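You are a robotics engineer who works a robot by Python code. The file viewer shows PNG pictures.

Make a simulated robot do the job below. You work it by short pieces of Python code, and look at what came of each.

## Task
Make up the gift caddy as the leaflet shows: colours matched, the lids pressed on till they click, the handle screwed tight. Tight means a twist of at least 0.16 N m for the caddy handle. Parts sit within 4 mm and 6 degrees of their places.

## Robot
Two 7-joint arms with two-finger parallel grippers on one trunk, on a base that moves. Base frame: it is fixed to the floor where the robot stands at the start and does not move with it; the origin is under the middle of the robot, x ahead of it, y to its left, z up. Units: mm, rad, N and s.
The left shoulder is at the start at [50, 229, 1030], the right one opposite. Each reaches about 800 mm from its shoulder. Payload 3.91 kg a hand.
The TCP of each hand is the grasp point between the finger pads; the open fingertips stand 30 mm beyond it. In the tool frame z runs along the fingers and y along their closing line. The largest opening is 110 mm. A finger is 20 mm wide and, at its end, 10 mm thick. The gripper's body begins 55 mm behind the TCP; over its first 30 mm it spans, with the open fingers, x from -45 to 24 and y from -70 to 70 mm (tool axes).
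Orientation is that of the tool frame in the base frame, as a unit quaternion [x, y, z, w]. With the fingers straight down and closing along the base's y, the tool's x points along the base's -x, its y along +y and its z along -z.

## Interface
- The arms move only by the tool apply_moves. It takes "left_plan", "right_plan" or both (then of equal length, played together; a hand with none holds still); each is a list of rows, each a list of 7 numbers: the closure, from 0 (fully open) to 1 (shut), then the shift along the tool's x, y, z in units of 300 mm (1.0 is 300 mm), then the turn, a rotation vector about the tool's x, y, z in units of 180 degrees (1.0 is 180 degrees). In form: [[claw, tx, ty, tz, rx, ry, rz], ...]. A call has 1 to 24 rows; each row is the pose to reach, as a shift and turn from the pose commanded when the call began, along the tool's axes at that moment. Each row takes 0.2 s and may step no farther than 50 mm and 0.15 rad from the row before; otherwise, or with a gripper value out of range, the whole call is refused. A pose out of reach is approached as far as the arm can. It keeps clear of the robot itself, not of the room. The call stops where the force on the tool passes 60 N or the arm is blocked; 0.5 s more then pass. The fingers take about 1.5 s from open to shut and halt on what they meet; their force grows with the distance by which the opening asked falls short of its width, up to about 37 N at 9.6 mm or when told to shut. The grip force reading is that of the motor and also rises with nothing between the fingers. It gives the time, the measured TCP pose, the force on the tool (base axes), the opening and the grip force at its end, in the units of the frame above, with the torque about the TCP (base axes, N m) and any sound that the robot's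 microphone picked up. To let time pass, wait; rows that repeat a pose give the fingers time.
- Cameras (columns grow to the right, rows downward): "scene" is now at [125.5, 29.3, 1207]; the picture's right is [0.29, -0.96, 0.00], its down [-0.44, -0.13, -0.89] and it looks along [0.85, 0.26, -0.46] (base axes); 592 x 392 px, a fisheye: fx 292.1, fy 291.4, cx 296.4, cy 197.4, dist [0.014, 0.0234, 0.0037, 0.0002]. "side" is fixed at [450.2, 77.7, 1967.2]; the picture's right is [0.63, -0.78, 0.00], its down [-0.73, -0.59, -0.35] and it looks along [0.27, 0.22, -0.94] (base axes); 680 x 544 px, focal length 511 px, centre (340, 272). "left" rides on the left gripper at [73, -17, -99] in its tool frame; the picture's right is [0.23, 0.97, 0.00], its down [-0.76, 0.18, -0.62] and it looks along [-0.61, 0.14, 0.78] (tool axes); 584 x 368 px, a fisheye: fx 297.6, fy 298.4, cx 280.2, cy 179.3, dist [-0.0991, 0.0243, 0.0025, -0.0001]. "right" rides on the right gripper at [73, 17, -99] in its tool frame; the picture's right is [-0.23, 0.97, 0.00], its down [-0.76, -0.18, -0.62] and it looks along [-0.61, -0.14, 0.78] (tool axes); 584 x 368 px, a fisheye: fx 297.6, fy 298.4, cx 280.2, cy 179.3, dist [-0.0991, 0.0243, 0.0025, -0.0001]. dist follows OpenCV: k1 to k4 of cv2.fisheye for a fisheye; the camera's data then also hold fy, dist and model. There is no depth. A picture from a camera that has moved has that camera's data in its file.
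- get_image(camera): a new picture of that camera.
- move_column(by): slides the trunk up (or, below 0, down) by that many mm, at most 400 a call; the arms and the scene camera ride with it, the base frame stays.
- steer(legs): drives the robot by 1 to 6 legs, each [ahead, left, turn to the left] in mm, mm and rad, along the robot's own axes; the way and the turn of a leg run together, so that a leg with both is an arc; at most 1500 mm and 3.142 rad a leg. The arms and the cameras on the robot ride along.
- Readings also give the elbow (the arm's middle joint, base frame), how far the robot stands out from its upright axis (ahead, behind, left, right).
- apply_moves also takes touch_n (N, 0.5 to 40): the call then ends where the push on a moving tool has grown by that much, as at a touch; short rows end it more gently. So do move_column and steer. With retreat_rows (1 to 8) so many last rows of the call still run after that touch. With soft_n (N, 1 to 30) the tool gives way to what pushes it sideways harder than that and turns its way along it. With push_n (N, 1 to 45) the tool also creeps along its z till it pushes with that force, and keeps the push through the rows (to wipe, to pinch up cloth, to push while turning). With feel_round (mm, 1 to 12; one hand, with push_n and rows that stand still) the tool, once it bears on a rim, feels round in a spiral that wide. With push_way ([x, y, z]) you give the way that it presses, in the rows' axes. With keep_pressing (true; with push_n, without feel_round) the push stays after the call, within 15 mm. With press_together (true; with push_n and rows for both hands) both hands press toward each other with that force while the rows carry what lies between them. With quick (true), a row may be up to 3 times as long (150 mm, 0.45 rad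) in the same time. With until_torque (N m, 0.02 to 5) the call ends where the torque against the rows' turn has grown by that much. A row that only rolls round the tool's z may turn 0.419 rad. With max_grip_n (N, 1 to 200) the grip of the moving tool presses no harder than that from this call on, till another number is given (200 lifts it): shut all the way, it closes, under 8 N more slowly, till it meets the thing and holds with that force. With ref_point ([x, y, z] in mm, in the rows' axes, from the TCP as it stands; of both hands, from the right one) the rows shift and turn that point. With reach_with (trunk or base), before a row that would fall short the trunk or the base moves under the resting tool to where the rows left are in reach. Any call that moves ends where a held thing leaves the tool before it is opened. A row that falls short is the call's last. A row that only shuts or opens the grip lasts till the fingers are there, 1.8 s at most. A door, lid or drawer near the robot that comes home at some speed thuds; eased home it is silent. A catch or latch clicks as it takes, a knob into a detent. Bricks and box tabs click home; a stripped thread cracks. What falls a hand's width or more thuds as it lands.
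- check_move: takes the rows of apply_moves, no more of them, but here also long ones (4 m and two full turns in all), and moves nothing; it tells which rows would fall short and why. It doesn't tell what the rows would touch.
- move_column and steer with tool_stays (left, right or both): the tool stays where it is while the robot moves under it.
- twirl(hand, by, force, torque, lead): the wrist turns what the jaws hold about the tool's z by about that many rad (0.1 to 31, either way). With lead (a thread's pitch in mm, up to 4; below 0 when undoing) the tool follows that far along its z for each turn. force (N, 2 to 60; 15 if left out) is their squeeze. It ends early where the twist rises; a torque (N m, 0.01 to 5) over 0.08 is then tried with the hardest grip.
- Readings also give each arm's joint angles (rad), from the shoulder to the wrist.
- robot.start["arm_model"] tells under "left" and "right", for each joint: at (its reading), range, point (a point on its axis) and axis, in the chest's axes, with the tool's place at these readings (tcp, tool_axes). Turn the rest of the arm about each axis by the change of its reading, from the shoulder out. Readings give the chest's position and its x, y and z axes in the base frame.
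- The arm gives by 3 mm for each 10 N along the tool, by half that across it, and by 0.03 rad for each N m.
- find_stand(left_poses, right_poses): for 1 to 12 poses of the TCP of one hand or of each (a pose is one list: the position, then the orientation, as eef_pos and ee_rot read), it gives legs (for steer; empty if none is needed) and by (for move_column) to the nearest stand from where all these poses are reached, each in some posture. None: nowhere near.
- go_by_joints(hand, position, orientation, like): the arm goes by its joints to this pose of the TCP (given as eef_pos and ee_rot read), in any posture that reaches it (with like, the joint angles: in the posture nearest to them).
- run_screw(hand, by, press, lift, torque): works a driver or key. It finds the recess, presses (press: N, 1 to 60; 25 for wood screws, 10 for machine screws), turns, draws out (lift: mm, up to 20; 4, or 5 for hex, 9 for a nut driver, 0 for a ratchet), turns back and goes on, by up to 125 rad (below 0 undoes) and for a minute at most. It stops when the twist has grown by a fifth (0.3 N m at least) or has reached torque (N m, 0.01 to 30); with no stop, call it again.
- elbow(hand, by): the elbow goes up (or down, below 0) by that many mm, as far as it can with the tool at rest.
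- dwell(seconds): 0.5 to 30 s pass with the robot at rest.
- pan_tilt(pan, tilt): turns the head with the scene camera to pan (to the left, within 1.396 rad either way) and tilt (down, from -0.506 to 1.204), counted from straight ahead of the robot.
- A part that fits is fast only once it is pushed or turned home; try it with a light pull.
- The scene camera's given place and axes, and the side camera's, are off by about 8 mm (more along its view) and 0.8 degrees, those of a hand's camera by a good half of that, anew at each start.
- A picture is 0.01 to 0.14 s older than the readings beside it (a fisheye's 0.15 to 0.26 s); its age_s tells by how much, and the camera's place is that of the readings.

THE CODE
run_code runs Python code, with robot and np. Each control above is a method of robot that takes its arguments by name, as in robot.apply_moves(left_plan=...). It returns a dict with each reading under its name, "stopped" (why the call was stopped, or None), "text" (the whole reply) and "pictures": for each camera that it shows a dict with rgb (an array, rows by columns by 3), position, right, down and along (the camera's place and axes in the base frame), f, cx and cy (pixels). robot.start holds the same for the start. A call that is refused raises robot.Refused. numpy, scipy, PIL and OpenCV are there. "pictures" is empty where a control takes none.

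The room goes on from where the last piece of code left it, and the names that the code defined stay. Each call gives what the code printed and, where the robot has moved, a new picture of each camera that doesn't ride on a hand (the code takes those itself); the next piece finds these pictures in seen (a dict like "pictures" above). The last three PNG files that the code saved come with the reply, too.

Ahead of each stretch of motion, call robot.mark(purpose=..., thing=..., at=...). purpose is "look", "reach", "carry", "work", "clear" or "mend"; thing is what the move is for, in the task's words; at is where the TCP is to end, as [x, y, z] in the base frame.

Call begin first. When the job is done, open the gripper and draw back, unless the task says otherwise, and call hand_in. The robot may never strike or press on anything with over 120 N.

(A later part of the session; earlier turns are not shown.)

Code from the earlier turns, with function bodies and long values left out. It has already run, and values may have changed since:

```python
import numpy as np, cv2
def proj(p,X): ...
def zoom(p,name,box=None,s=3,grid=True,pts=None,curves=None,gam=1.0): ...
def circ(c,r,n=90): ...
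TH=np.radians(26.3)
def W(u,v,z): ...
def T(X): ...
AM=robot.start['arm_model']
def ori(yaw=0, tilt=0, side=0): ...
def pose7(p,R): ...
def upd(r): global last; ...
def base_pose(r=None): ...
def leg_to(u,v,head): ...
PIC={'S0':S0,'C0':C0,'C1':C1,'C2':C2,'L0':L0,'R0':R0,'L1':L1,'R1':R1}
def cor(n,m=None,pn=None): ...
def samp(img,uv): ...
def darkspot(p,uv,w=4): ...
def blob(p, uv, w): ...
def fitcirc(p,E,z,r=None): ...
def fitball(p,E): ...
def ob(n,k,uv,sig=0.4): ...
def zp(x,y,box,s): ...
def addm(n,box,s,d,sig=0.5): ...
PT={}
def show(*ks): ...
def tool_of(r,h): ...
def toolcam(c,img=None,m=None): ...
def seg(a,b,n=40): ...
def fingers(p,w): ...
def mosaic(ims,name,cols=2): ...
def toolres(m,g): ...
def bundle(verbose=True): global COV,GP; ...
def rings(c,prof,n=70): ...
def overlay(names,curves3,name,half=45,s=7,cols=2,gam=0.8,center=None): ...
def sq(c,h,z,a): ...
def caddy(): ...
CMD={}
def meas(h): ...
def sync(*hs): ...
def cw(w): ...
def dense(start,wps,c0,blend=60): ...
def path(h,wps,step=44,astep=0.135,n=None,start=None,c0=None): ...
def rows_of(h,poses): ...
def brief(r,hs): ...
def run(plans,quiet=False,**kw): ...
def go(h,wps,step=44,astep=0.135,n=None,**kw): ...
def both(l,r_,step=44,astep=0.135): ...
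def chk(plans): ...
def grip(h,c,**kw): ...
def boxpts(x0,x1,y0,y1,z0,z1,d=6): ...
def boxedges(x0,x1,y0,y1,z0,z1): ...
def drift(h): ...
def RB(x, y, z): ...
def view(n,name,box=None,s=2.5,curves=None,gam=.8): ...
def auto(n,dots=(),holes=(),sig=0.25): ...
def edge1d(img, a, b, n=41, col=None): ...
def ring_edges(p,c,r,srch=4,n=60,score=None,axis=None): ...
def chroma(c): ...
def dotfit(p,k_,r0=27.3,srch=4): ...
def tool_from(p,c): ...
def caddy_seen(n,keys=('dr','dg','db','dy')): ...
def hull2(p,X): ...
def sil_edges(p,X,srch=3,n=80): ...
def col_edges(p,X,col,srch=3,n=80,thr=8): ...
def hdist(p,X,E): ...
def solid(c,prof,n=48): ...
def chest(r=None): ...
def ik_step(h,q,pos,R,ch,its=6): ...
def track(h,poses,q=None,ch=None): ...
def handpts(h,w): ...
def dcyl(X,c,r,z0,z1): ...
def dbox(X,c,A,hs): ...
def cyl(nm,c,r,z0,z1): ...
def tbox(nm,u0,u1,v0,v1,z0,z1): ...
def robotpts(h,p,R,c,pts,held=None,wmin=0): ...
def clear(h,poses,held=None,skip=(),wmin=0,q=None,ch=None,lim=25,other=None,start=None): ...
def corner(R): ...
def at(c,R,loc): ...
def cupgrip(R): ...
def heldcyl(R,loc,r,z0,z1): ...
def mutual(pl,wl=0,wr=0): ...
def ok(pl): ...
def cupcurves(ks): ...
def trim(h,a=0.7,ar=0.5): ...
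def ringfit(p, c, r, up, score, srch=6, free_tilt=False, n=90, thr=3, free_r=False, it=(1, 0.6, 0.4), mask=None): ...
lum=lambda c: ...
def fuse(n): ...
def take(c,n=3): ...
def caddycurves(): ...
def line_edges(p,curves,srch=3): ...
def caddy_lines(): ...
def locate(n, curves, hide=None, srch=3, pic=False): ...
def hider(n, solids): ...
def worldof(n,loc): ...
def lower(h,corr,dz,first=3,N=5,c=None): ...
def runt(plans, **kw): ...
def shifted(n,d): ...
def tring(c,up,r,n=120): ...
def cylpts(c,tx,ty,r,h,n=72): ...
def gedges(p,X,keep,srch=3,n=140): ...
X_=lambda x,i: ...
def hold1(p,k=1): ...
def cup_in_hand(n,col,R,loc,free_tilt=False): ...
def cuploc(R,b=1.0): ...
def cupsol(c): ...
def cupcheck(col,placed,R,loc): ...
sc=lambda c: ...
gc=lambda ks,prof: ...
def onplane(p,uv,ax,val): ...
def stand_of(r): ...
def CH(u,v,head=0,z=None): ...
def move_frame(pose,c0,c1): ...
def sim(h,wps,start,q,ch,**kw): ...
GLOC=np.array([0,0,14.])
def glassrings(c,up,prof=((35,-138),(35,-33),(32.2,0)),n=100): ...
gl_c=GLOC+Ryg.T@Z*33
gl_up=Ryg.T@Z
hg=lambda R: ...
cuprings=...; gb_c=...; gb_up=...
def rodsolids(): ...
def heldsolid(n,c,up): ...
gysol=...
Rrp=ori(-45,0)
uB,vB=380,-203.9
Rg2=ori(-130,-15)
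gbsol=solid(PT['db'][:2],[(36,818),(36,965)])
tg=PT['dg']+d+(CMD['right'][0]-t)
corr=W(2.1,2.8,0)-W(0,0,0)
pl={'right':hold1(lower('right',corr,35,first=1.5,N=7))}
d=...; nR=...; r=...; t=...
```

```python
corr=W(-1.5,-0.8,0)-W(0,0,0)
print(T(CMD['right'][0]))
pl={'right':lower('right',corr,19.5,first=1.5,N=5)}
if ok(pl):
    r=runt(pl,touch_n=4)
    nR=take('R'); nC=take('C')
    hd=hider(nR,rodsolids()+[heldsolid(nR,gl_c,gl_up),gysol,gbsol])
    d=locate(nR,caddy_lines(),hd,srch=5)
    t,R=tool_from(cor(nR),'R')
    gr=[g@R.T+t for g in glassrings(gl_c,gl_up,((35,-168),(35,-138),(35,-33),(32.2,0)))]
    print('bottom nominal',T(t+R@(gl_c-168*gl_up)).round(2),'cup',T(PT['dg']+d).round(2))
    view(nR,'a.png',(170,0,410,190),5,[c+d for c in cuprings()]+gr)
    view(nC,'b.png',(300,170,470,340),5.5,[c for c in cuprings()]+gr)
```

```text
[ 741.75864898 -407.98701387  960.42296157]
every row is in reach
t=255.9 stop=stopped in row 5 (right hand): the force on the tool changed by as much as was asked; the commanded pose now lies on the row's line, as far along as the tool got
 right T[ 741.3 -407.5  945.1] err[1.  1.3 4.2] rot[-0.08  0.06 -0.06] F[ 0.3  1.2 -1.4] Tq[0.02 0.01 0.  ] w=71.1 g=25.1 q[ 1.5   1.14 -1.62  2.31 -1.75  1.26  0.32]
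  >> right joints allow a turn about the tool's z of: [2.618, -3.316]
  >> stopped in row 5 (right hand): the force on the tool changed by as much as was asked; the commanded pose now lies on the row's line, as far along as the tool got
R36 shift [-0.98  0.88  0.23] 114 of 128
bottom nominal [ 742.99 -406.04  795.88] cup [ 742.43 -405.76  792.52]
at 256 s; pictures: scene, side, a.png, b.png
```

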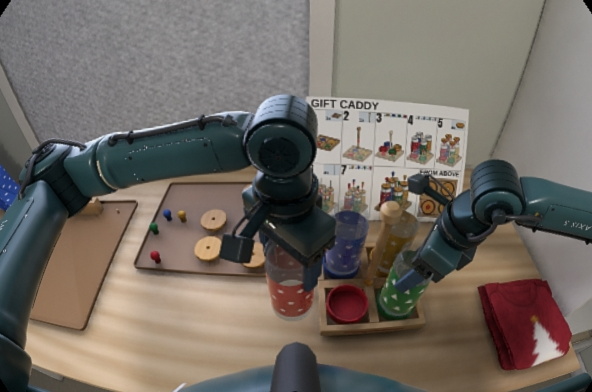

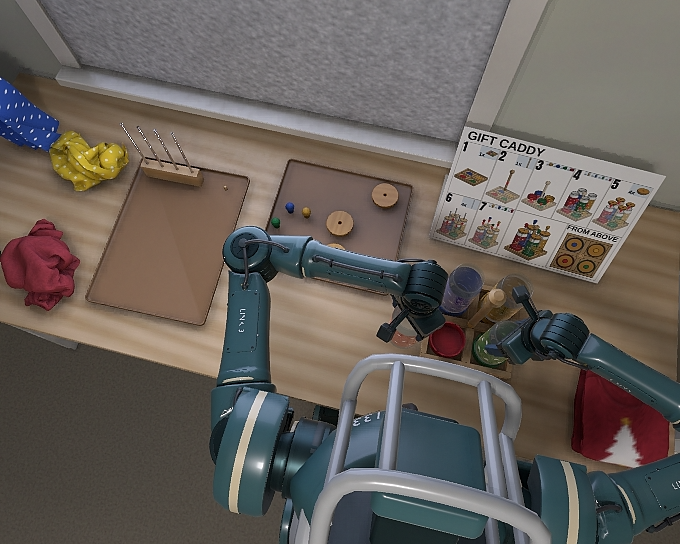

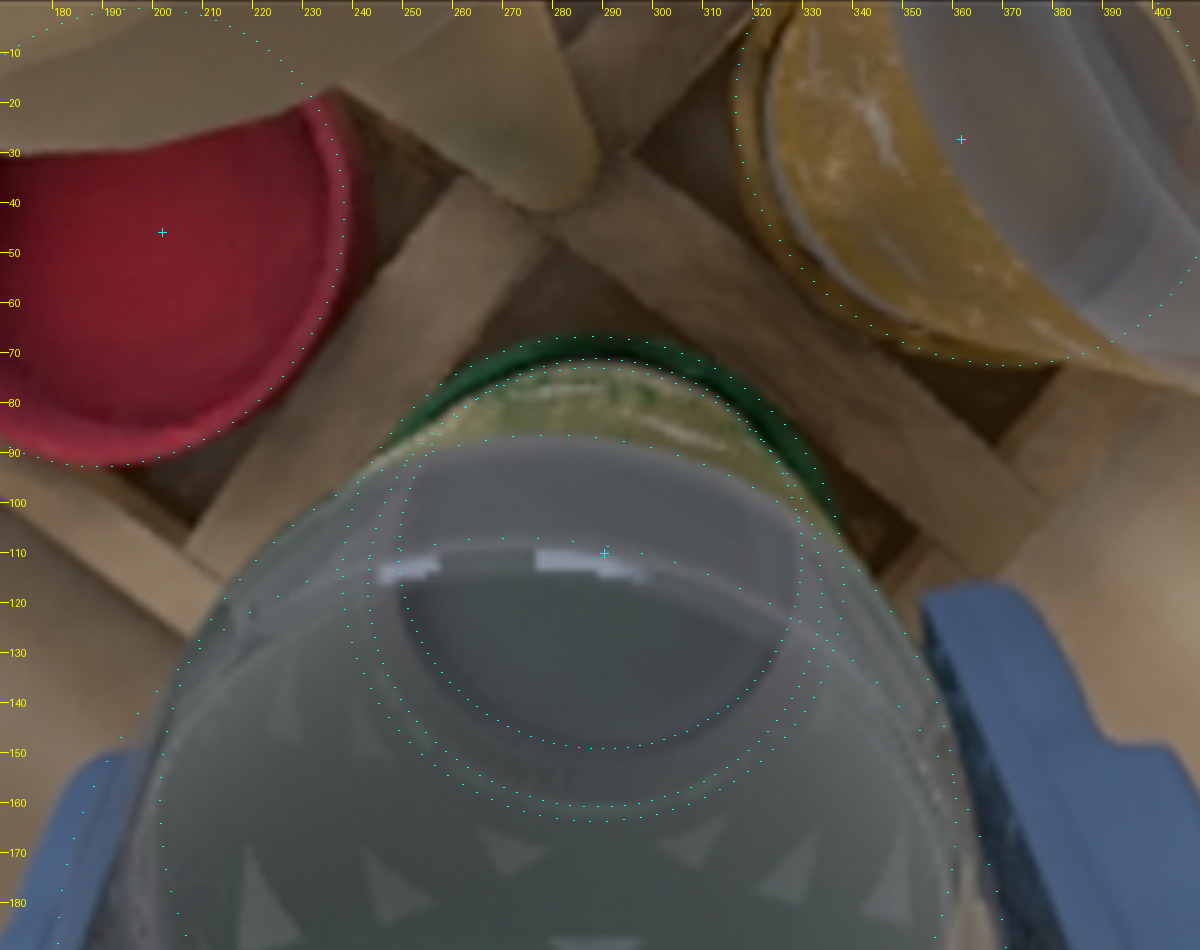

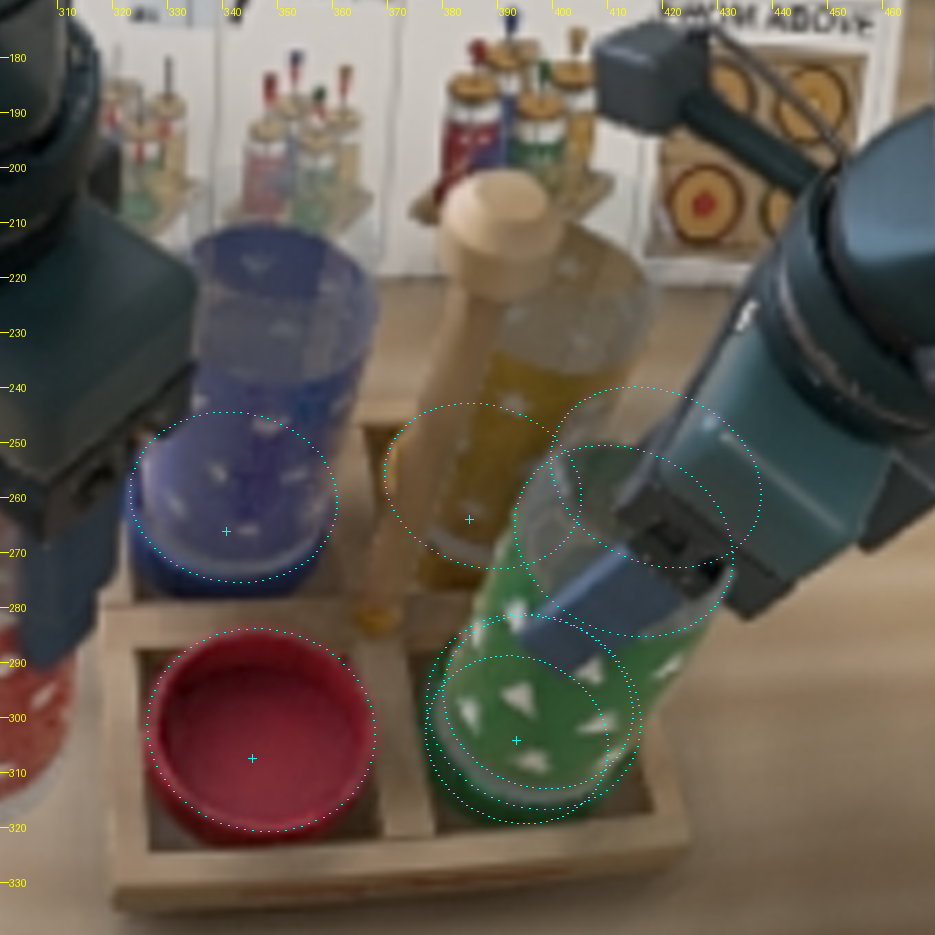

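```python
cyl('gg',PT['dg'][:2],35.5,795,964)
p0,R0=CMD['right']
wr=[(p0-62*R0[:,2],R0,cw(88),25),(W(712,-510,1035),R0,cw(88),0)]
tg=PT['dr']+W(-0.7,0.5,0)-W(0,0,0); tg[2]=818.3+9+135
pb=at(tg,Rrp,GLOC)
wl=[(pb+W(-12,25,14)-W(0,0,0),Rrp,1.0,20),(pb,Rrp,1.0,0)]
N=8
pr=path('right',wr,n=N,c0=cw(88)); pL=[(*CMD['left'],1.0)]+path('left',wl,n=N-1)
pl={'left':pL,'right':pr}
clear('right',pr,None); clear('left',pL,hg(Rrp),wmin=70); mutual(pl,70,0)
if ok(pl):
    robot.mark(purpose='clear',thing='green glass',at=pr[-1][0].round().tolist())
    grip('right',cw(88)); assert last['right_width']>84
    robot.mark(purpose='carry',thing='red glass',at=(pb-[0,0,32]).round().tolist())
    run(pl)
    nL=take('L'); nC=take('C')
    ggsol=solid(PT['dg'][:2],[(36,818),(36,965)])
    hd=hider(nL,rodsolids()+[heldsolid(nL,gb_c,gb_up),gysol,gbsol,ggsol])
    d=locate(nL,caddy_lines(),hd,srch=5)
    t,R=tool_from(cor(nL),'L')
    gr=[g@R.T+t for g in glassrings(gb_c,gb_up,((35,-168),(35,-138),(35,-33),(32.2,0)))]
    print('bottom nominal',T(t+R@(gb_c-168*gb_up)).round(2),'cup',T(PT['dr']+d).round(2))
    view(nL,'a.png',(160,0,400,190),5,[c+d for c in cuprings()]+gr+[c+d for c in caddy_lines()])
    view(nC,'b.png',(300,230,400,330),9,[c for c in cuprings()]+gr)
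```

```text
right 8 rows; ik err 0.0 q [ 1.69  1.52 -1.46  2.33 -1.4   1.47 -0.06] limit margin [1.28 1.04 0.96 0.15 1.13 0.54 2.69] elbow [ 463. -750. 1168.]
    [(7.5, 'finger', 'gg', 1), (21.2, 'finger', 'gy', 0)]
left 8 rows; ik err 0.0 q [ 1.48 -0.01 -1.47  1.62  1.49 -1.68  0.84] limit margin [1.47 0.39 1.09 0.53 1.3  0.28 2.11] elbow [ 741.   -7. 1136.]
    [(7.8, 'body', 'knob', 7), (8.8, 'held', 'cupr', 7), (20.2, 'held', 'knob', 7), (20.3, 'held', 'base', 7)]
between the arms (93, 'body', 'body', 2)
every row is in reach
t=256.4 stop=None
 right T[ 741.5 -407.5  945.1] err[ 1.2  1.3 -0.5] rot[-0.08  0.06 -0.06] F[-0.7  0.6 -0.3] Tq[ 0.01 -0.    0.  ] w=87.8 g=0.0 q[ 1.5   1.14 -1.62  2.31 -1.75  1.26  0.32]
  >> right joints allow a turn about the tool's z of: [2.618, -3.316]
t=258.5 stop=None
 left T[ 743.  -305.5  976.2] err[-0.3  0.8 -0.1] rot[ 0.03 -0.16 -0.19] F[-0.5 -0.3 -2.6] Tq[ 0.01 -0.    0.  ] w=70.5 g=24.7 q[ 1.47 -0.   -1.46  1.63  1.48 -1.68  0.84]
 right T[ 713.2 -509.3 1034. ] err[ 1.2  0.7 -1. ] rot[-0.08  0.06 -0.06] F[0.4 0.9 0.4] Tq[0.02 0.   0.01] w=87.8 g=0.1 q[ 1.64  1.52 -1.42  2.33 -1.4   1.47 -0.05]
  >> left joints allow a turn about the tool's z of: [3.84, -2.269]
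  >> right joints allow a turn about the tool's z of: [2.967, -2.793]
L47 shift [-0.31 -0.04  0.26] 104 of 134
bottom nominal [ 743.52 -305.64  826.84] cup [ 743.68 -306.94  792.6 ]
at 258 s; pictures: scene, side, a.png, b.png
```

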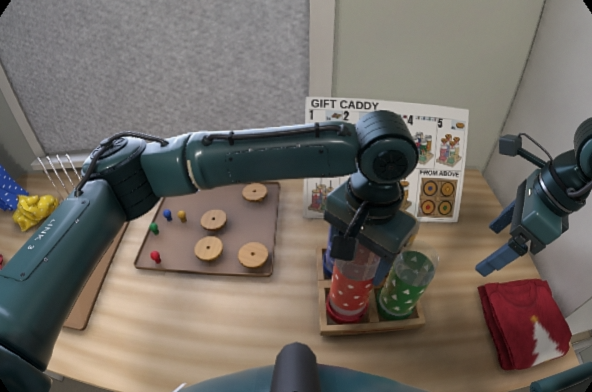

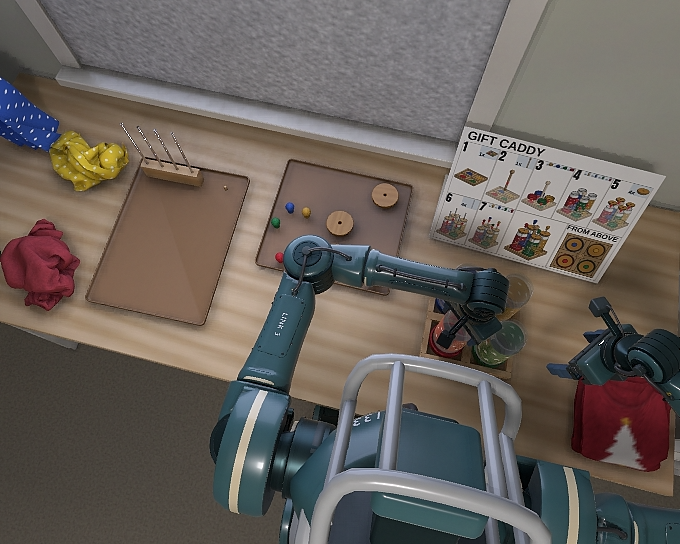

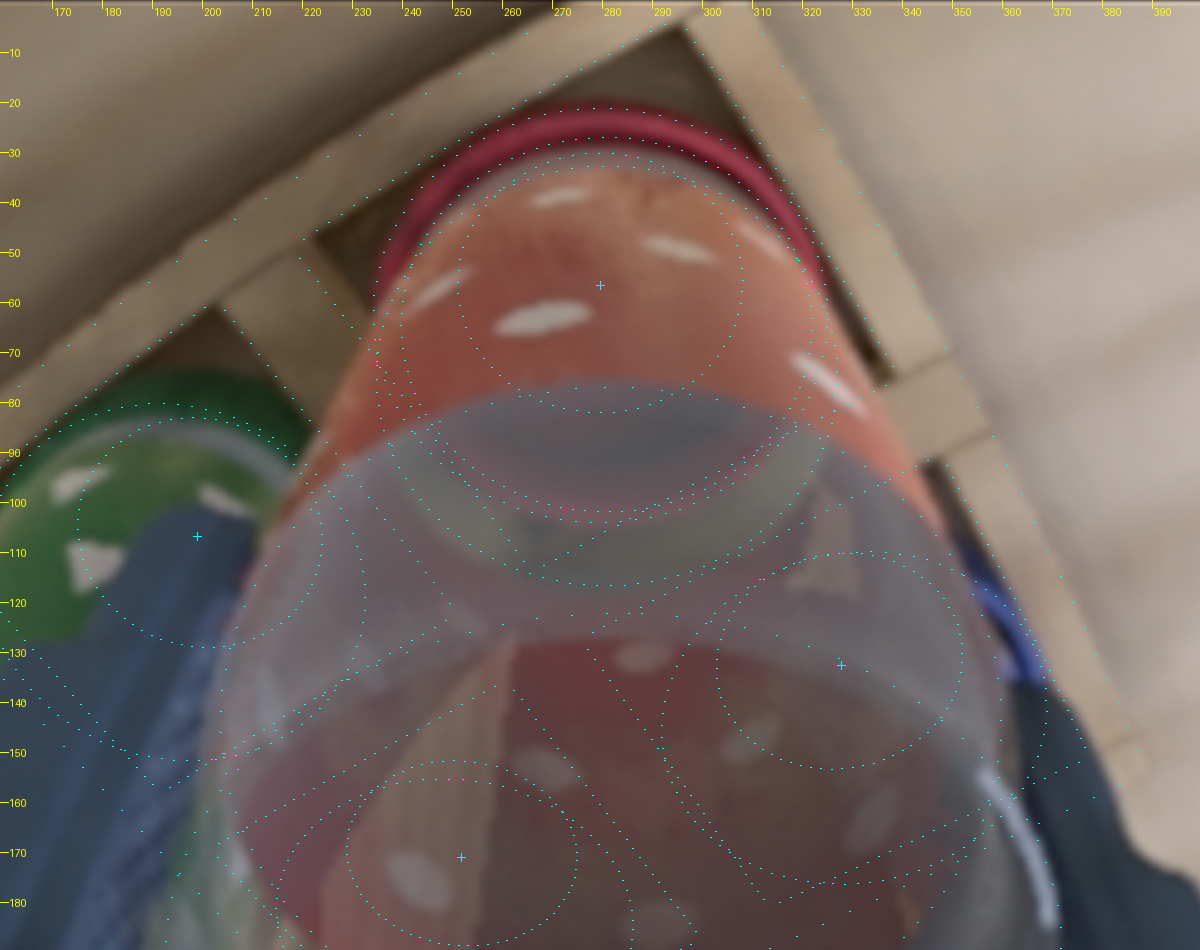

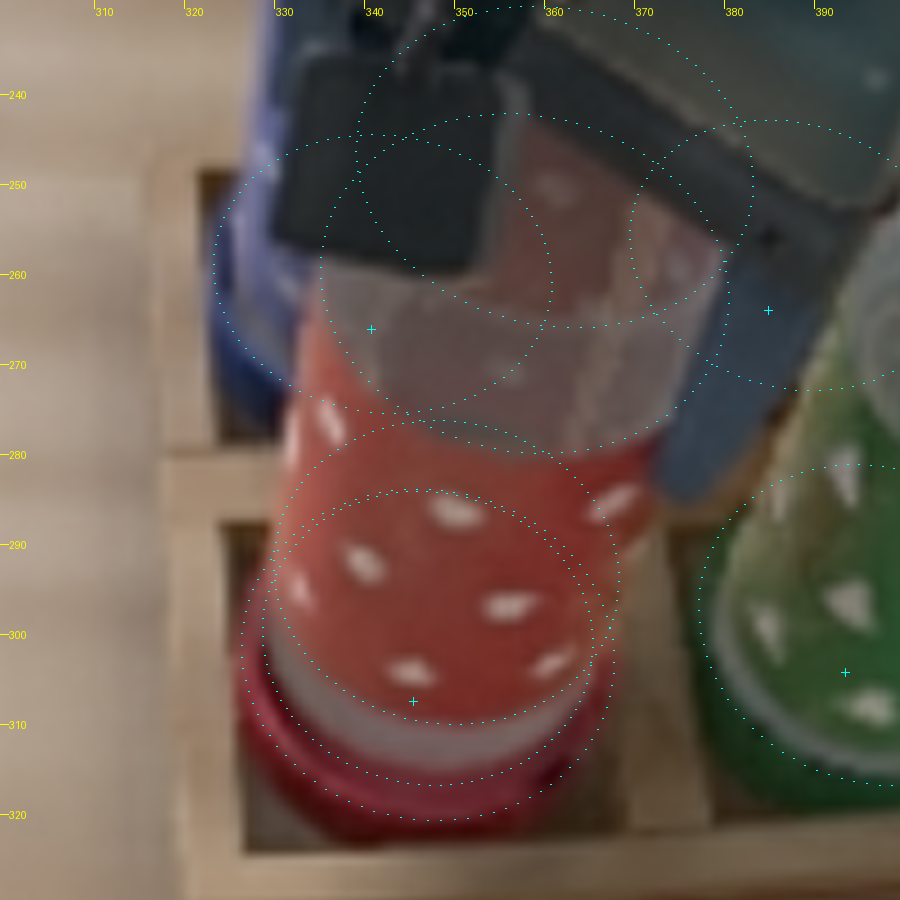

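```python
corr=W(0,-0.7,0)-W(0,0,0)
pl={'left':lower('left',corr,35.5,first=3,N=7)}
if ok(pl):
    robot.mark(purpose='carry',thing='red glass',at=(pl['left'][-1][0]+[0,0,4]).round().tolist())
    r=runt(pl,touch_n=4)
    nL=take('L'); nC=take('C')
    hd=hider(nL,rodsolids()+[heldsolid(nL,gb_c,gb_up),gysol,gbsol,ggsol])
    d=locate(nL,caddy_lines(),hd,srch=5)
    t,R=tool_from(cor(nL),'L')
    gr=[g@R.T+t for g in glassrings(gb_c,gb_up,((35,-168),(35,-138),(35,-33),(32.2,0)))]
    print('bottom nominal',T(t+R@(gb_c-168*gb_up)).round(2),'cup',T(PT['dr']+d).round(2))
    view(nL,'a.png',(160,0,400,190),5,[c+d for c in cuprings()]+gr)
    view(nC,'b.png',(300,230,430,330),8,[c for c in cuprings()]+gr)
print({k:v for k,v in last.items() if 'stands' in k or 'out' in k}); print(last['text'][-1200:])
```

```text
every row is in reach
t=260.6 stop=stopped in row 7 (left hand): the force on the tool changed by as much as was asked; the commanded pose now lies on the row's line, as far along as the tool got
 left T[ 745.4 -305.4  946.3] err[2.1 1.7 5.5] rot[ 0.03 -0.16 -0.19] F[-0.1  0.  -2. ] Tq[-0.01 -0.04  0.01] w=70.5 g=24.4 q[ 1.42 -0.01 -1.51  1.61  1.42 -1.64  0.83]
  >> left joints allow a turn about the tool's z of: [3.84, -2.269]
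  >> stopped in row 7 (left hand): the force on the tool changed by as much as was asked; the commanded pose now lies on the row's line, as far along as the tool got
L48 shift [-0.1   0.96 -0.14] 106 of 132
bottom nominal [ 745.74 -306.28  797.25] cup [ 743.89 -305.93  792.2 ]
{"left joints allow a turn about the tool's z of": [3.84, -2.269], 'stands out': [421.0, 295.0, 295.0, 600.0]}
time_s: 260.6
left_eef_pos: [803.5, 56.5, 946.3]
left_ee_rot: [0.164, 0.986, 0.001, 0.001]
left_contact_force: [-0.1, 0.0, -2.0]
left_wrist_torque: [0.01, -0.04, 0.01]
left_width: 70.5
left_finger_force: 24.4
left_joint angles: [1.424, -0.007, -1.506, 1.614, 1.422, -1.641, 0.829]
left_elbow: [662.3, 319.8, 1119.6]
right_eef_pos: [864.9, -140.7, 1033.9]
right_ee_rot: [0.78, 0.612, 0.101, -0.079]
right_contact_force: [-0.6, -0.7, -0.4]
right_wrist_torque: [0.01, 0.0, -0.01]
right_width: 87.8
right_finger_force: 0.0
right_joint angles: [1.644, 1.515, -1.422, 2.325, -1.401, 1.471, -0.051]
right_elbow: [749.6, -467.7, 1167.7]
left joints allow a turn about the tool's z of: [3.84, -2.269]
trunk travel left (down, up): [-382.0, 121.0]
robot x, y, heading: [438.0, -21.9, 0.458]
stands out: [421.0, 295.0, 295.0, 600.0]
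chest position: [435.5, -20.7, 1161.9]
chest axes: [[0.8981, 0.4399, 0.0], [-0.4399, 0.8981, 0.0], [0.0, 0.0, 1.0]]
head pan, tilt: [0.0, 0.752]
stopped in row 7 (left hand): the force on the tool changed by as much as was asked; the commanded pose now lies on the row's line, as far along as the tool got
at 261 s; pictures: scene, side, a.png, b.png
```

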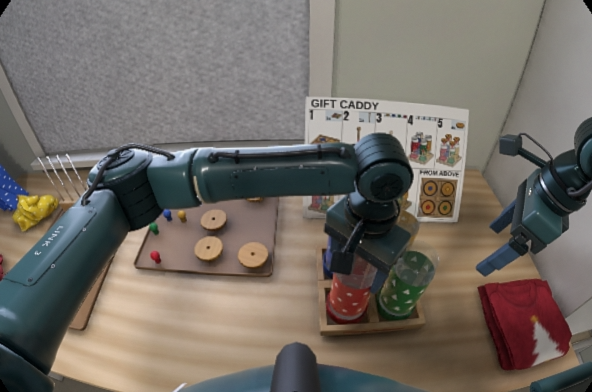

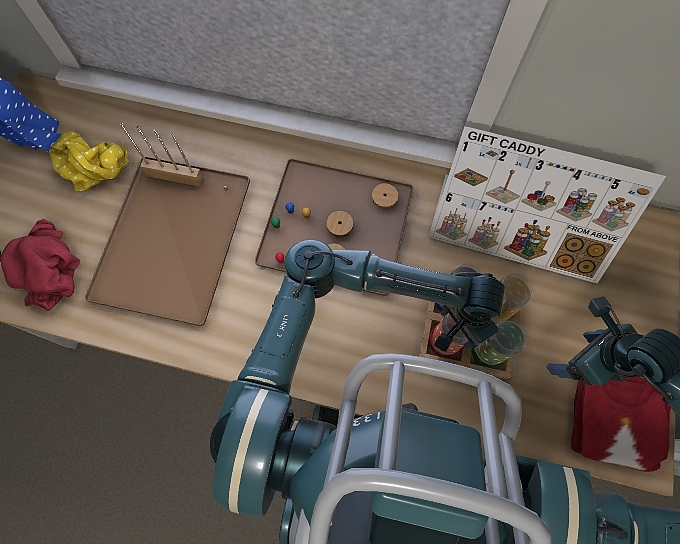

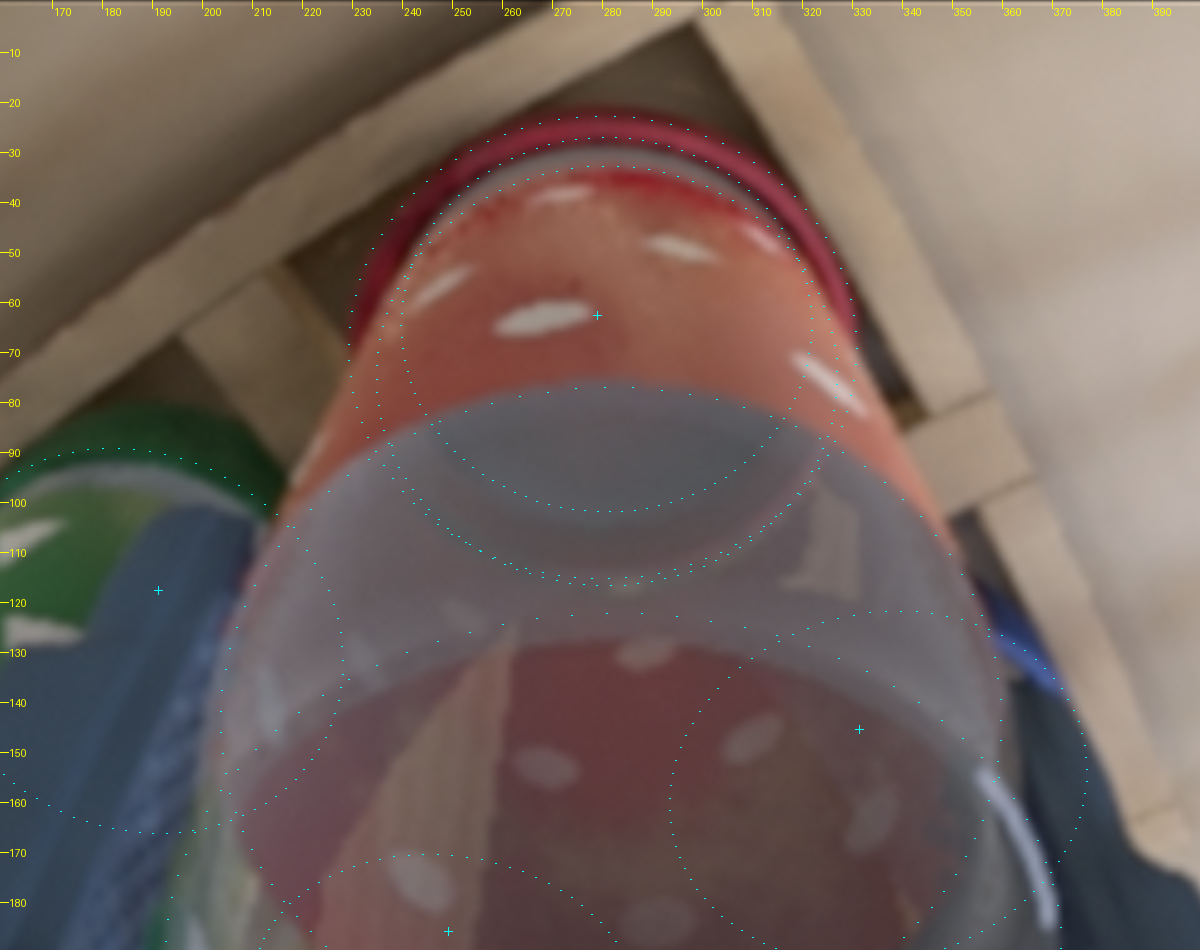

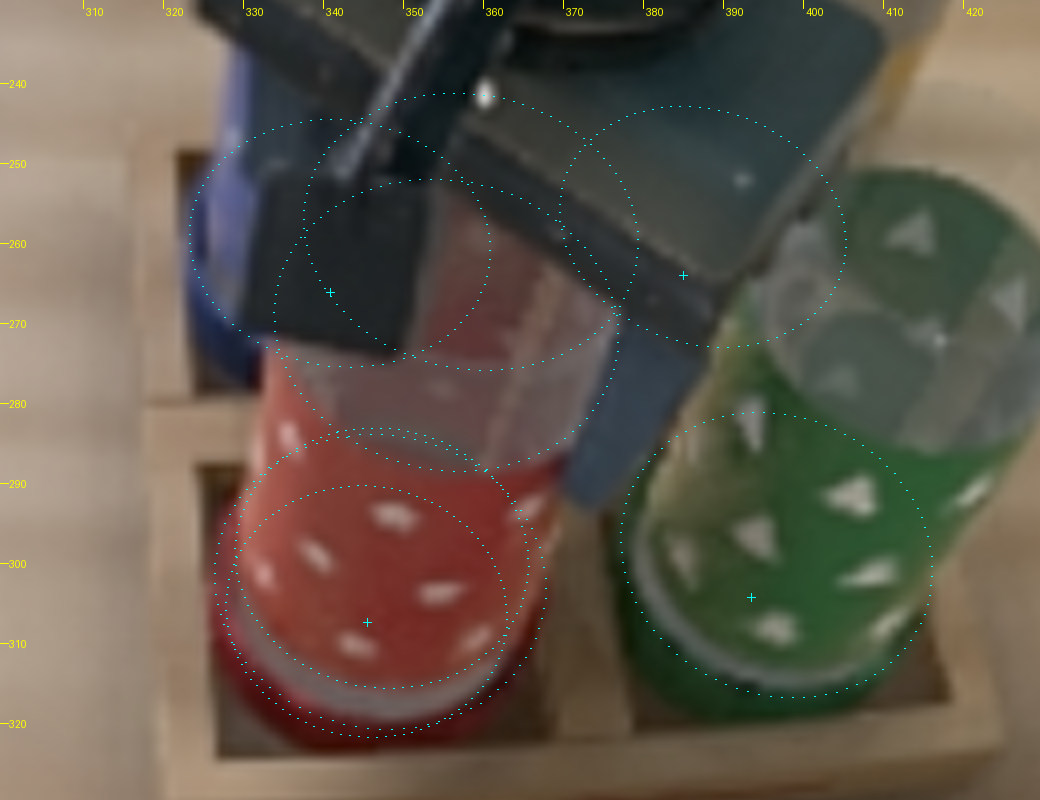

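```python
cyl('gr',PT['dr'][:2],35.5,795,964)
print(np.array(AM['left']['range']).round(2))
def shoulder(u,v,hd): 
    a=np.radians(hd); return np.array([u+50*np.cos(a)-229*np.sin(a),v+50*np.sin(a)+229*np.cos(a)])
def solve(h,p,R,ch,q0):
    q=np.array(q0)
    for _ in range(12): q,e,pts=ik_step(h,q,p,R,ch,10)
    return q,e,pts
def survey(u,v,hd,z,items):
    S=shoulder(u,v,hd); ch=CH(u,v,hd,z); lo,hi=np.array(AM['left']['range']).T
    print('stand',u,v,hd,z,'shoulder',S.round())
    for nm,X,tilt,loc,dl in items:
        t=T(X); th=np.degrees(np.arctan2(t[1]-S[1],t[0]-S[0])); R=ori(-180+th+dl,tilt)
        p=at(X,R,loc); q,e,pts=solve('left',p,R,ch,[1.5,np.radians(th-hd+25),-1.5,1.1,1.5,-1.3,-2.4])
        print('  %-6s yaw %4d tilt %3d d %3d e %4.1f'%(nm,-180+th+dl,tilt,np.linalg.norm(T(pts[5])-np.r_[S,z]),e),q.round(2),'margin %.2f'%np.minimum(q-lo,hi-q).min(),'elbow',T(pts[3]).round())
up_=lambda k,z:np.r_[PT[k][:2],z]
LL=[0,0,23]
for st in((368,-55,-23,1130),(375,-230,-23,1130)):
    survey(*st,[('la',up_('la',796.7),0,LL,10),('lb',up_('lb',796.7),0,LL,10),('lc',up_('lc',796.7),-10,LL,10),('ld',up_('ld',796.7),-22,LL,10),
      ('red',up_('dr',990),0,LL,10),('blue',up_('db',990),0,LL,10),('green',up_('dg',990),-10,LL,10),('yellow',up_('dy',990),-22,LL,10)])
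SL=[0,0,15]
survey(368,-55,-23,1260,[(k,up_(k,985),-20,SL,5) for k in('s1','s2','s3','s4')]+[(k+'%d'%z,up_(k,z),-20,SL,5) for k in('dy','dg','db','dr') for z in(1000,1185)])
```

```text
[[-1.15  2.97]
 [-0.4   2.57]
 [-2.57  2.57]
 [ 0.03  2.51]
 [-2.86  2.86]
 [-2.01  2.01]
 [-3.    3.  ]]
stand 368 -55 -23 1130 shoulder [504. 136.]
  la     yaw -190 tilt   0 d 431 e  0.0 [ 1.35  0.88 -1.65  1.71  1.39 -1.34 -2.07] margin 0.67 elbow [ 782.  264. 1082.]
  lb     yaw -203 tilt   0 d 463 e  0.0 [ 1.37  0.57 -1.67  1.55  1.4  -1.36 -2.16] margin 0.64 elbow [ 807.  172. 1074.]
  lc     yaw -186 tilt -10 d 479 e  0.0 [ 1.36  0.82 -1.65  1.47  1.3  -1.23 -2.13] margin 0.78 elbow [ 790.  247. 1082.]
  ld     yaw -191 tilt -22 d 565 e  0.0 [ 1.36  0.44 -1.64  0.91  1.24 -1.04 -2.36] margin 0.64 elbow [ 808.  131. 1068.]
  red    yaw -231 tilt   0 d 509 e  0.0 [ 1.68 -0.03 -1.47  1.3   1.65 -1.69 -2.3 ] margin 0.32 elbow [ 775.  -10. 1166.]
  blue   yaw -222 tilt   0 d 563 e  0.0 [ 1.69 -0.06 -1.5   0.92  1.63 -1.69 -2.49] margin 0.32 elbow [ 771.  -18. 1167.]
  green  yaw -236 tilt -10 d 561 e  0.0 [ 1.69 -0.3  -1.49  0.94  1.53 -1.54 -2.48] margin 0.11 elbow [ 726.  -77. 1167.]
  yellow yaw -227 tilt -22 d 565 e  0.0 [ 1.68 -0.19 -1.53  0.91  1.4  -1.35 -2.46] margin 0.22 elbow [ 749.  -51. 1162.]
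stand 375 -230 -23 1130 shoulder [511. -39.]
  la     yaw -165 tilt   0 d 401 e  0.0 [ 1.29  1.36 -1.64  1.84  1.42 -1.26 -1.98] margin 0.67 elbow [ 701.  205. 1106.]
  lb     yaw -181 tilt   0 d 391 e  0.0 [ 1.32  1.11 -1.66  1.88  1.37 -1.31 -1.96] margin 0.63 elbow [ 754.  150. 1090.]
  lc     yaw -165 tilt -10 d 455 e  0.0 [ 1.32  1.23 -1.64  1.59  1.31 -1.18 -2.05] margin 0.82 elbow [ 732.  177. 1098.]
  ld     yaw -175 tilt -22 d 517 e  0.0 [ 1.35  0.87 -1.65  1.25  1.18 -1.05 -2.14] margin 0.86 elbow [ 790.   87. 1081.]
  red    yaw -218 tilt   0 d 362 e  0.0 [ 1.68  0.53 -1.45  2.    1.73 -1.69 -1.93] margin 0.32 elbow [ 819.  -18. 1164.]
  blue   yaw -208 tilt   0 d 434 e  0.0 [ 1.68  0.55 -1.48  1.69  1.68 -1.7  -2.09] margin 0.30 elbow [ 818.  -11. 1161.]
  green  yaw -227 tilt -10 d 405 e  0.0 [ 1.7   0.28 -1.48  1.82  1.56 -1.58 -2.02] margin 0.42 elbow [ 813.  -95. 1170.]
  yellow yaw -217 tilt -22 d 422 e  0.0 [ 1.7   0.39 -1.55  1.75  1.36 -1.45 -2.03] margin 0.56 elbow [ 818.  -61. 1169.]
stand 368 -55 -23 1260 shoulder [504. 136.]
  s1     yaw -149 tilt -20 d 519 e  0.0 [ 1.36  1.44 -1.6   1.24  1.36 -1.09 -2.31] margin 0.70 elbow [ 677.  394. 1247.]
  s2     yaw -145 tilt -20 d 537 e  0.0 [ 1.35  1.44 -1.6   1.13  1.41 -1.07 -2.37] margin 0.63 elbow [ 676.  394. 1246.]
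  s3     yaw -142 tilt -20 d 557 e  0.0 [ 1.34  1.42 -1.6   0.98  1.47 -1.06 -2.46] margin 0.54 elbow [ 681.  391. 1244.]
  s4     yaw -139 tilt -20 d 578 e  0.0 [ 1.33  1.38 -1.61  0.78  1.54 -1.05 -2.58] margin 0.43 elbow [ 691.  383. 1241.]
  dy1000 yaw -232 tilt -20 d 575 e  0.0 [ 1.46 -0.21 -1.63  0.82  1.33 -1.17 -2.58] margin 0.19 elbow [ 743.  -58. 1225.]
  dy1185 yaw -232 tilt -20 d 583 e  0.1 [ 1.77 -0.25 -1.45  0.74  1.49 -1.45 -2.67] margin 0.16 elbow [ 733.  -64. 1320.]
  dg1000 yaw -241 tilt -20 d 528 e  0.0 [ 1.48 -0.18 -1.68  1.19  1.28 -1.19 -2.37] margin 0.22 elbow [ 750.  -50. 1230.]
  dg1185 yaw -241 tilt -20 d 536 e  0.0 [ 1.77 -0.19 -1.43  1.13  1.49 -1.47 -2.47] margin 0.21 elbow [ 743.  -51. 1323.]
  db1000 yaw -227 tilt -20 d 493 e  0.0 [ 1.49  0.16 -1.67  1.39  1.24 -1.21 -2.26] margin 0.56 elbow [ 798.   42. 1233.]
  db1185 yaw -227 tilt -20 d 503 e  0.0 [ 1.77  0.14 -1.47  1.34  1.49 -1.5  -2.36] margin 0.51 elbow [ 792.   40. 1323.]
  dr1000 yaw -236 tilt -20 d 439 e  0.0 [ 1.51  0.13 -1.71  1.67  1.19 -1.24 -2.11] margin 0.53 elbow [ 796.   35. 1237.]
  dr1185 yaw -236 tilt -20 d 450 e  0.0 [ 1.78  0.13 -1.43  1.62  1.51 -1.52 -2.22] margin 0.49 elbow [ 790.   36. 1326.]
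at 261 s; pictures: none, as the robot has not moved
```

```python
res=[]
for n in PIC:
    try: p=cor(n)
    except Exception as e: continue
    H,Wd=p['rgb'].shape[:2]
    best=None
    for z in range(0,1800,100):
        X=W(97,-862,z); d=X-p['position']; 
        if d@p['along']/np.linalg.norm(d)<0.35: continue
        uv=proj(p,X[None])[0]
        if 0<=uv[0]<Wd and 0<=uv[1]<H: best=(z,uv.round())
    if best: res.append((best[0],n,best[1]))
print(sorted(res,key=lambda a:-a[0])[:15])
```

```text
[(1300, 'L32', array([ 16., 364.])), (1300, 'L33', array([ 20., 366.])), (1300, 'L34', array([ 20., 366.])), (1200, 'L35', array([ 19., 343.])), (1200, 'L36', array([ 20., 343.])), (1100, 'L9', array([559., 339.])), (1000, 'L10', array([ 86., 357.])), (900, 'R26', array([ 52., 355.])), (900, 'R27', array([ 52., 355.])), (900, 'R28', array([ 55., 362.])), (800, 'R0', array([  1., 189.])), (800, 'R29', array([ 65., 345.])), (800, 'L41', array([177., 346.])), (800, 'L42', array([176., 355.])), (600, 'C1', array([590., 242.]))]
at 261 s; pictures: none, as the robot has not moved
```

```python
ims=[]
for n in('L32','R26','C1','R0'):
    p=cor(n); X=np.array([W(97,-862,z) for z in range(0,1500,50)]); d=X-p['position']; X=X[d@p['along']/np.linalg.norm(d,axis=1)>0.2]
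    ims.append(zoom(p,None,None,1.2,curves=[proj(p,X)],gam=.7))
mosaic(ims,'a.png',2)
print(T(np.array([97,-862,0])))
```

```text
[-294.96818274 -815.7492085     0.        ]
at 261 s; pictures: a.png
```

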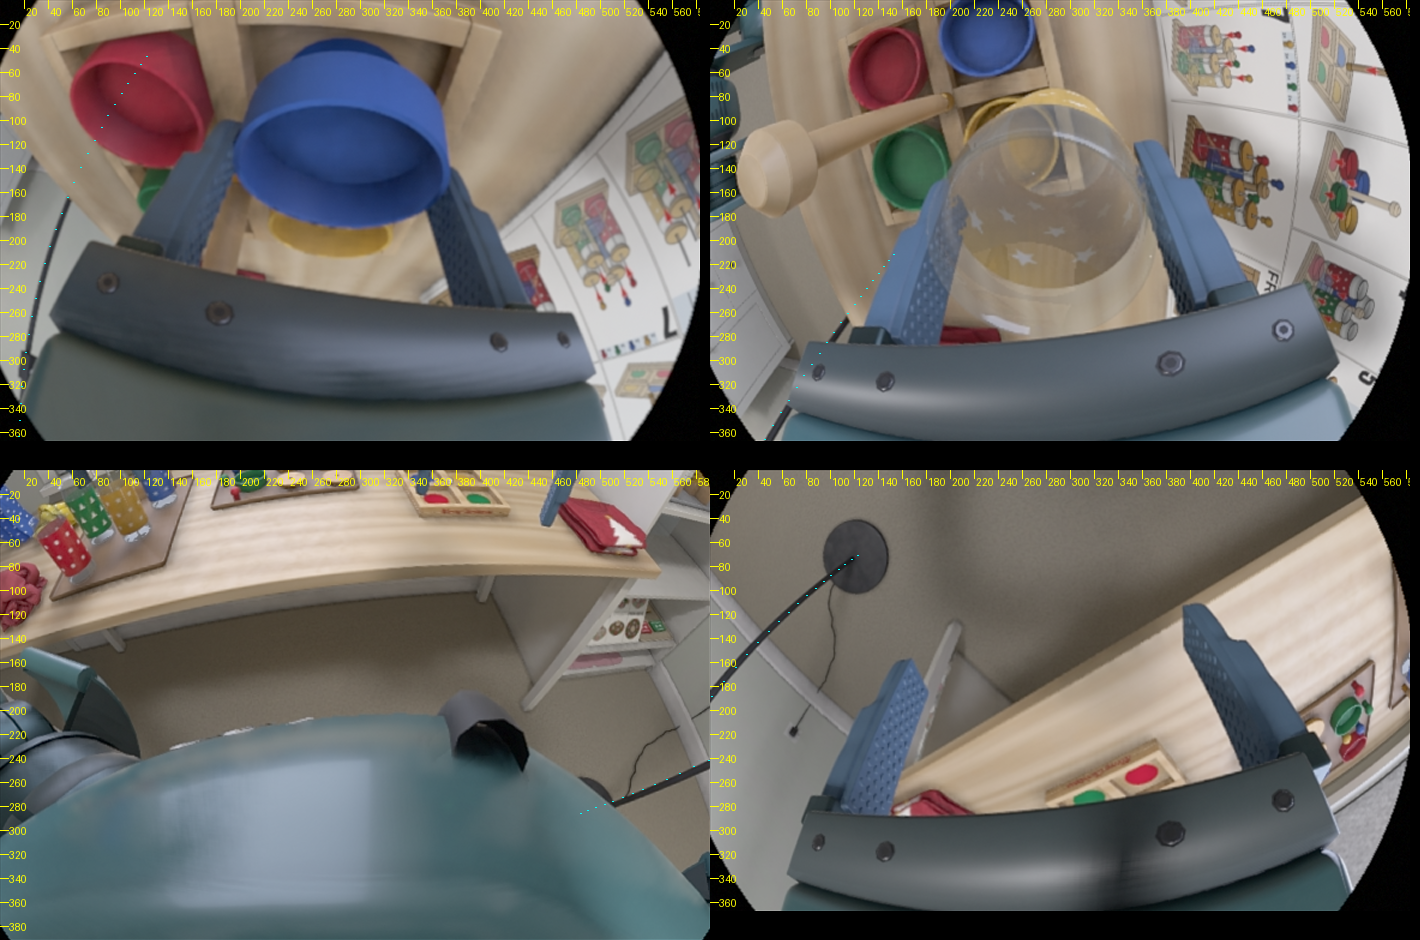

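```python
print({k:T(v).round(1).tolist() for k,v in PT.items()})
p=cor('L32'); a=zoom(p,None,(0,250,90,368),6,gam=.6)
b=zoom(cor('L40'),None,(250,0,520,170),4,gam=.8)
mosaic([a,b],'a.png',2)
view(nC,'b.png',(130,170,290,290),7)
```

```text
{'db': [844.0, -307.3, 792.3], 'dg': [743.4, -406.6, 792.3], 'dr': [744.0, -306.9, 792.3], 'dy': [843.6, -407.3, 792.4], 'f1': [1026.7, 390.5, 833.7], 'f2': [1026.7, 430.9, 833.7], 'f3': [1026.8, 470.8, 833.7], 'f4': [1026.5, 511.3, 833.7], 'k1': [837.8, 176.7, 788.6], 'k2': [1139.8, 168.7, 790.0], 'k3': [1131.4, -161.8, 789.1], 'k4': [828.4, -153.8, 788.7], 'knob': [1023.8, 310.6, 1002.6], 'la': [892.5, -6.1, 800.7], 'lb': [875.6, -113.5, 800.7], 'lc': [983.6, -2.1, 800.5], 'ld': [1085.7, -97.9, 800.7], 'm1': [661.0, 257.8, 788.8], 'm2': [1062.3, 261.4, 789.4], 'm3': [1061.9, 552.5, 789.1], 'm4': [661.5, 550.8, 789.0], 's1': [1027.3, 390.6, 998.5], 's2': [1027.0, 430.5, 998.6], 's3': [1027.2, 470.3, 998.5], 's4': [1026.3, 510.3, 998.5], 'tb': [997.0, 130.0, 808.1], 'tg': [949.0, 153.8, 808.3], 'tr': [860.0, 120.4, 808.1], 'ty': [992.5, 86.1, 808.2]}
at 261 s; pictures: b.png
```

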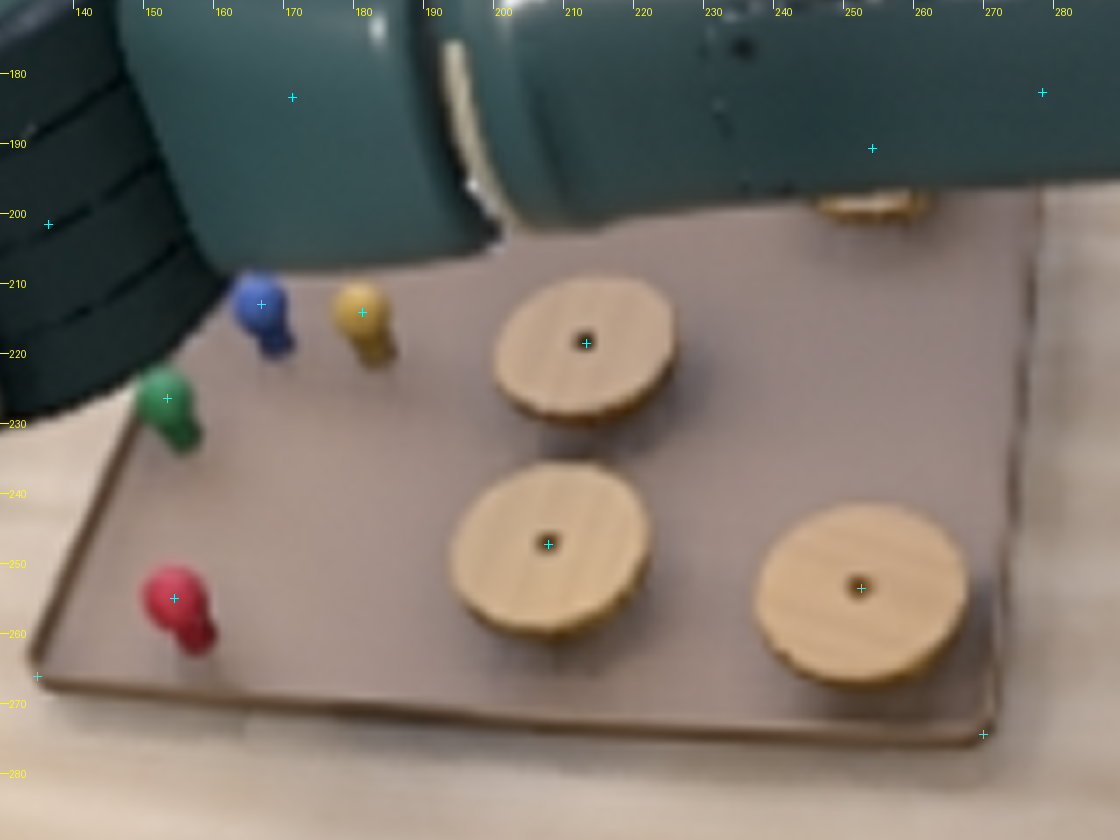

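```python
p0,R0=CMD['left']; p0=np.r_[meas('left')[0][:2]*.5+p0[:2]*.5,p0[2]]
Rl=ori(-48,0)
pre=np.r_[PT['lb'][:2],858]
wl=[(p0+[0,0,62],R0,cw(88),22),(W(785,-215,1005),Rl,cw(84),60),(pre,Rl,cw(78),0)]
pl={'left':path('left',wl,c0=cw(88))}
clear('left',pl['left'])
if ok(pl):
    robot.mark(purpose='clear',thing='red glass',at=(p0+[0,0,62]).round().tolist())
    grip('left',cw(88)); assert last['left_width']>84
    robot.mark(purpose='reach',thing='lid',at=np.r_[PT['lb'][:2],817].round().tolist())
    run(pl)
    nL=take('L'); nC=take('C')
    tray=[seg(PT[a],PT[b],80) for a,b in(('k1','k4'),('k4','k3'))]
    view(nL,'a.png',(140,0,420,220),4,[circ(PT['lb'],33.5),circ(PT['lb']-[0,0,8],33.5),circ(PT['lb'],4)]+tray)
    view(nC,'b.png',(300,180,450,340),6,cuprings()+[circ(np.r_[PT[k][:2],930.3],35) for k in('dr','dg','db','dy')])
```

```text
left 10 rows; ik err 0.0 q [ 1.29  0.45 -1.53  1.49  1.33 -1.47  0.21] limit margin [1.45 0.39 1.04 0.79 1.33 0.27 2.16] elbow [ 709.  134. 1083.]
    [(4.1, 'finger', 'gr', 1), (7.2, 'body', 'knob', 0), (17.5, 'body', 'rod', 0)]
every row is in reach
t=261.2 stop=None
 left T[ 742.9 -306.7  946.3] err[-0.4  0.4 -0.1] rot[ 0.03 -0.16 -0.19] F[-0.5  0.4  0. ] Tq[-0.01  0.03  0.03] w=88.3 g=0.0 q[ 1.42 -0.01 -1.51  1.62  1.42 -1.64  0.83]
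  >> left joints allow a turn about the tool's z of: [3.84, -2.269]
t=263.8 stop=None
 left T[ 876.5 -112.8  857.1] err[ 0.9  0.6 -0.9] rot[ 0.05  0.25 -0.09] F[ 0.6  0.6 -0.1] Tq[0. 0. 0.] w=78.4 g=0.1 q[ 1.27  0.45 -1.51  1.47  1.31 -1.48  0.19]
  >> left joints allow a turn about the tool's z of: [3.142, -3.142]
at 264 s; pictures: scene, side, a.png, b.png
```

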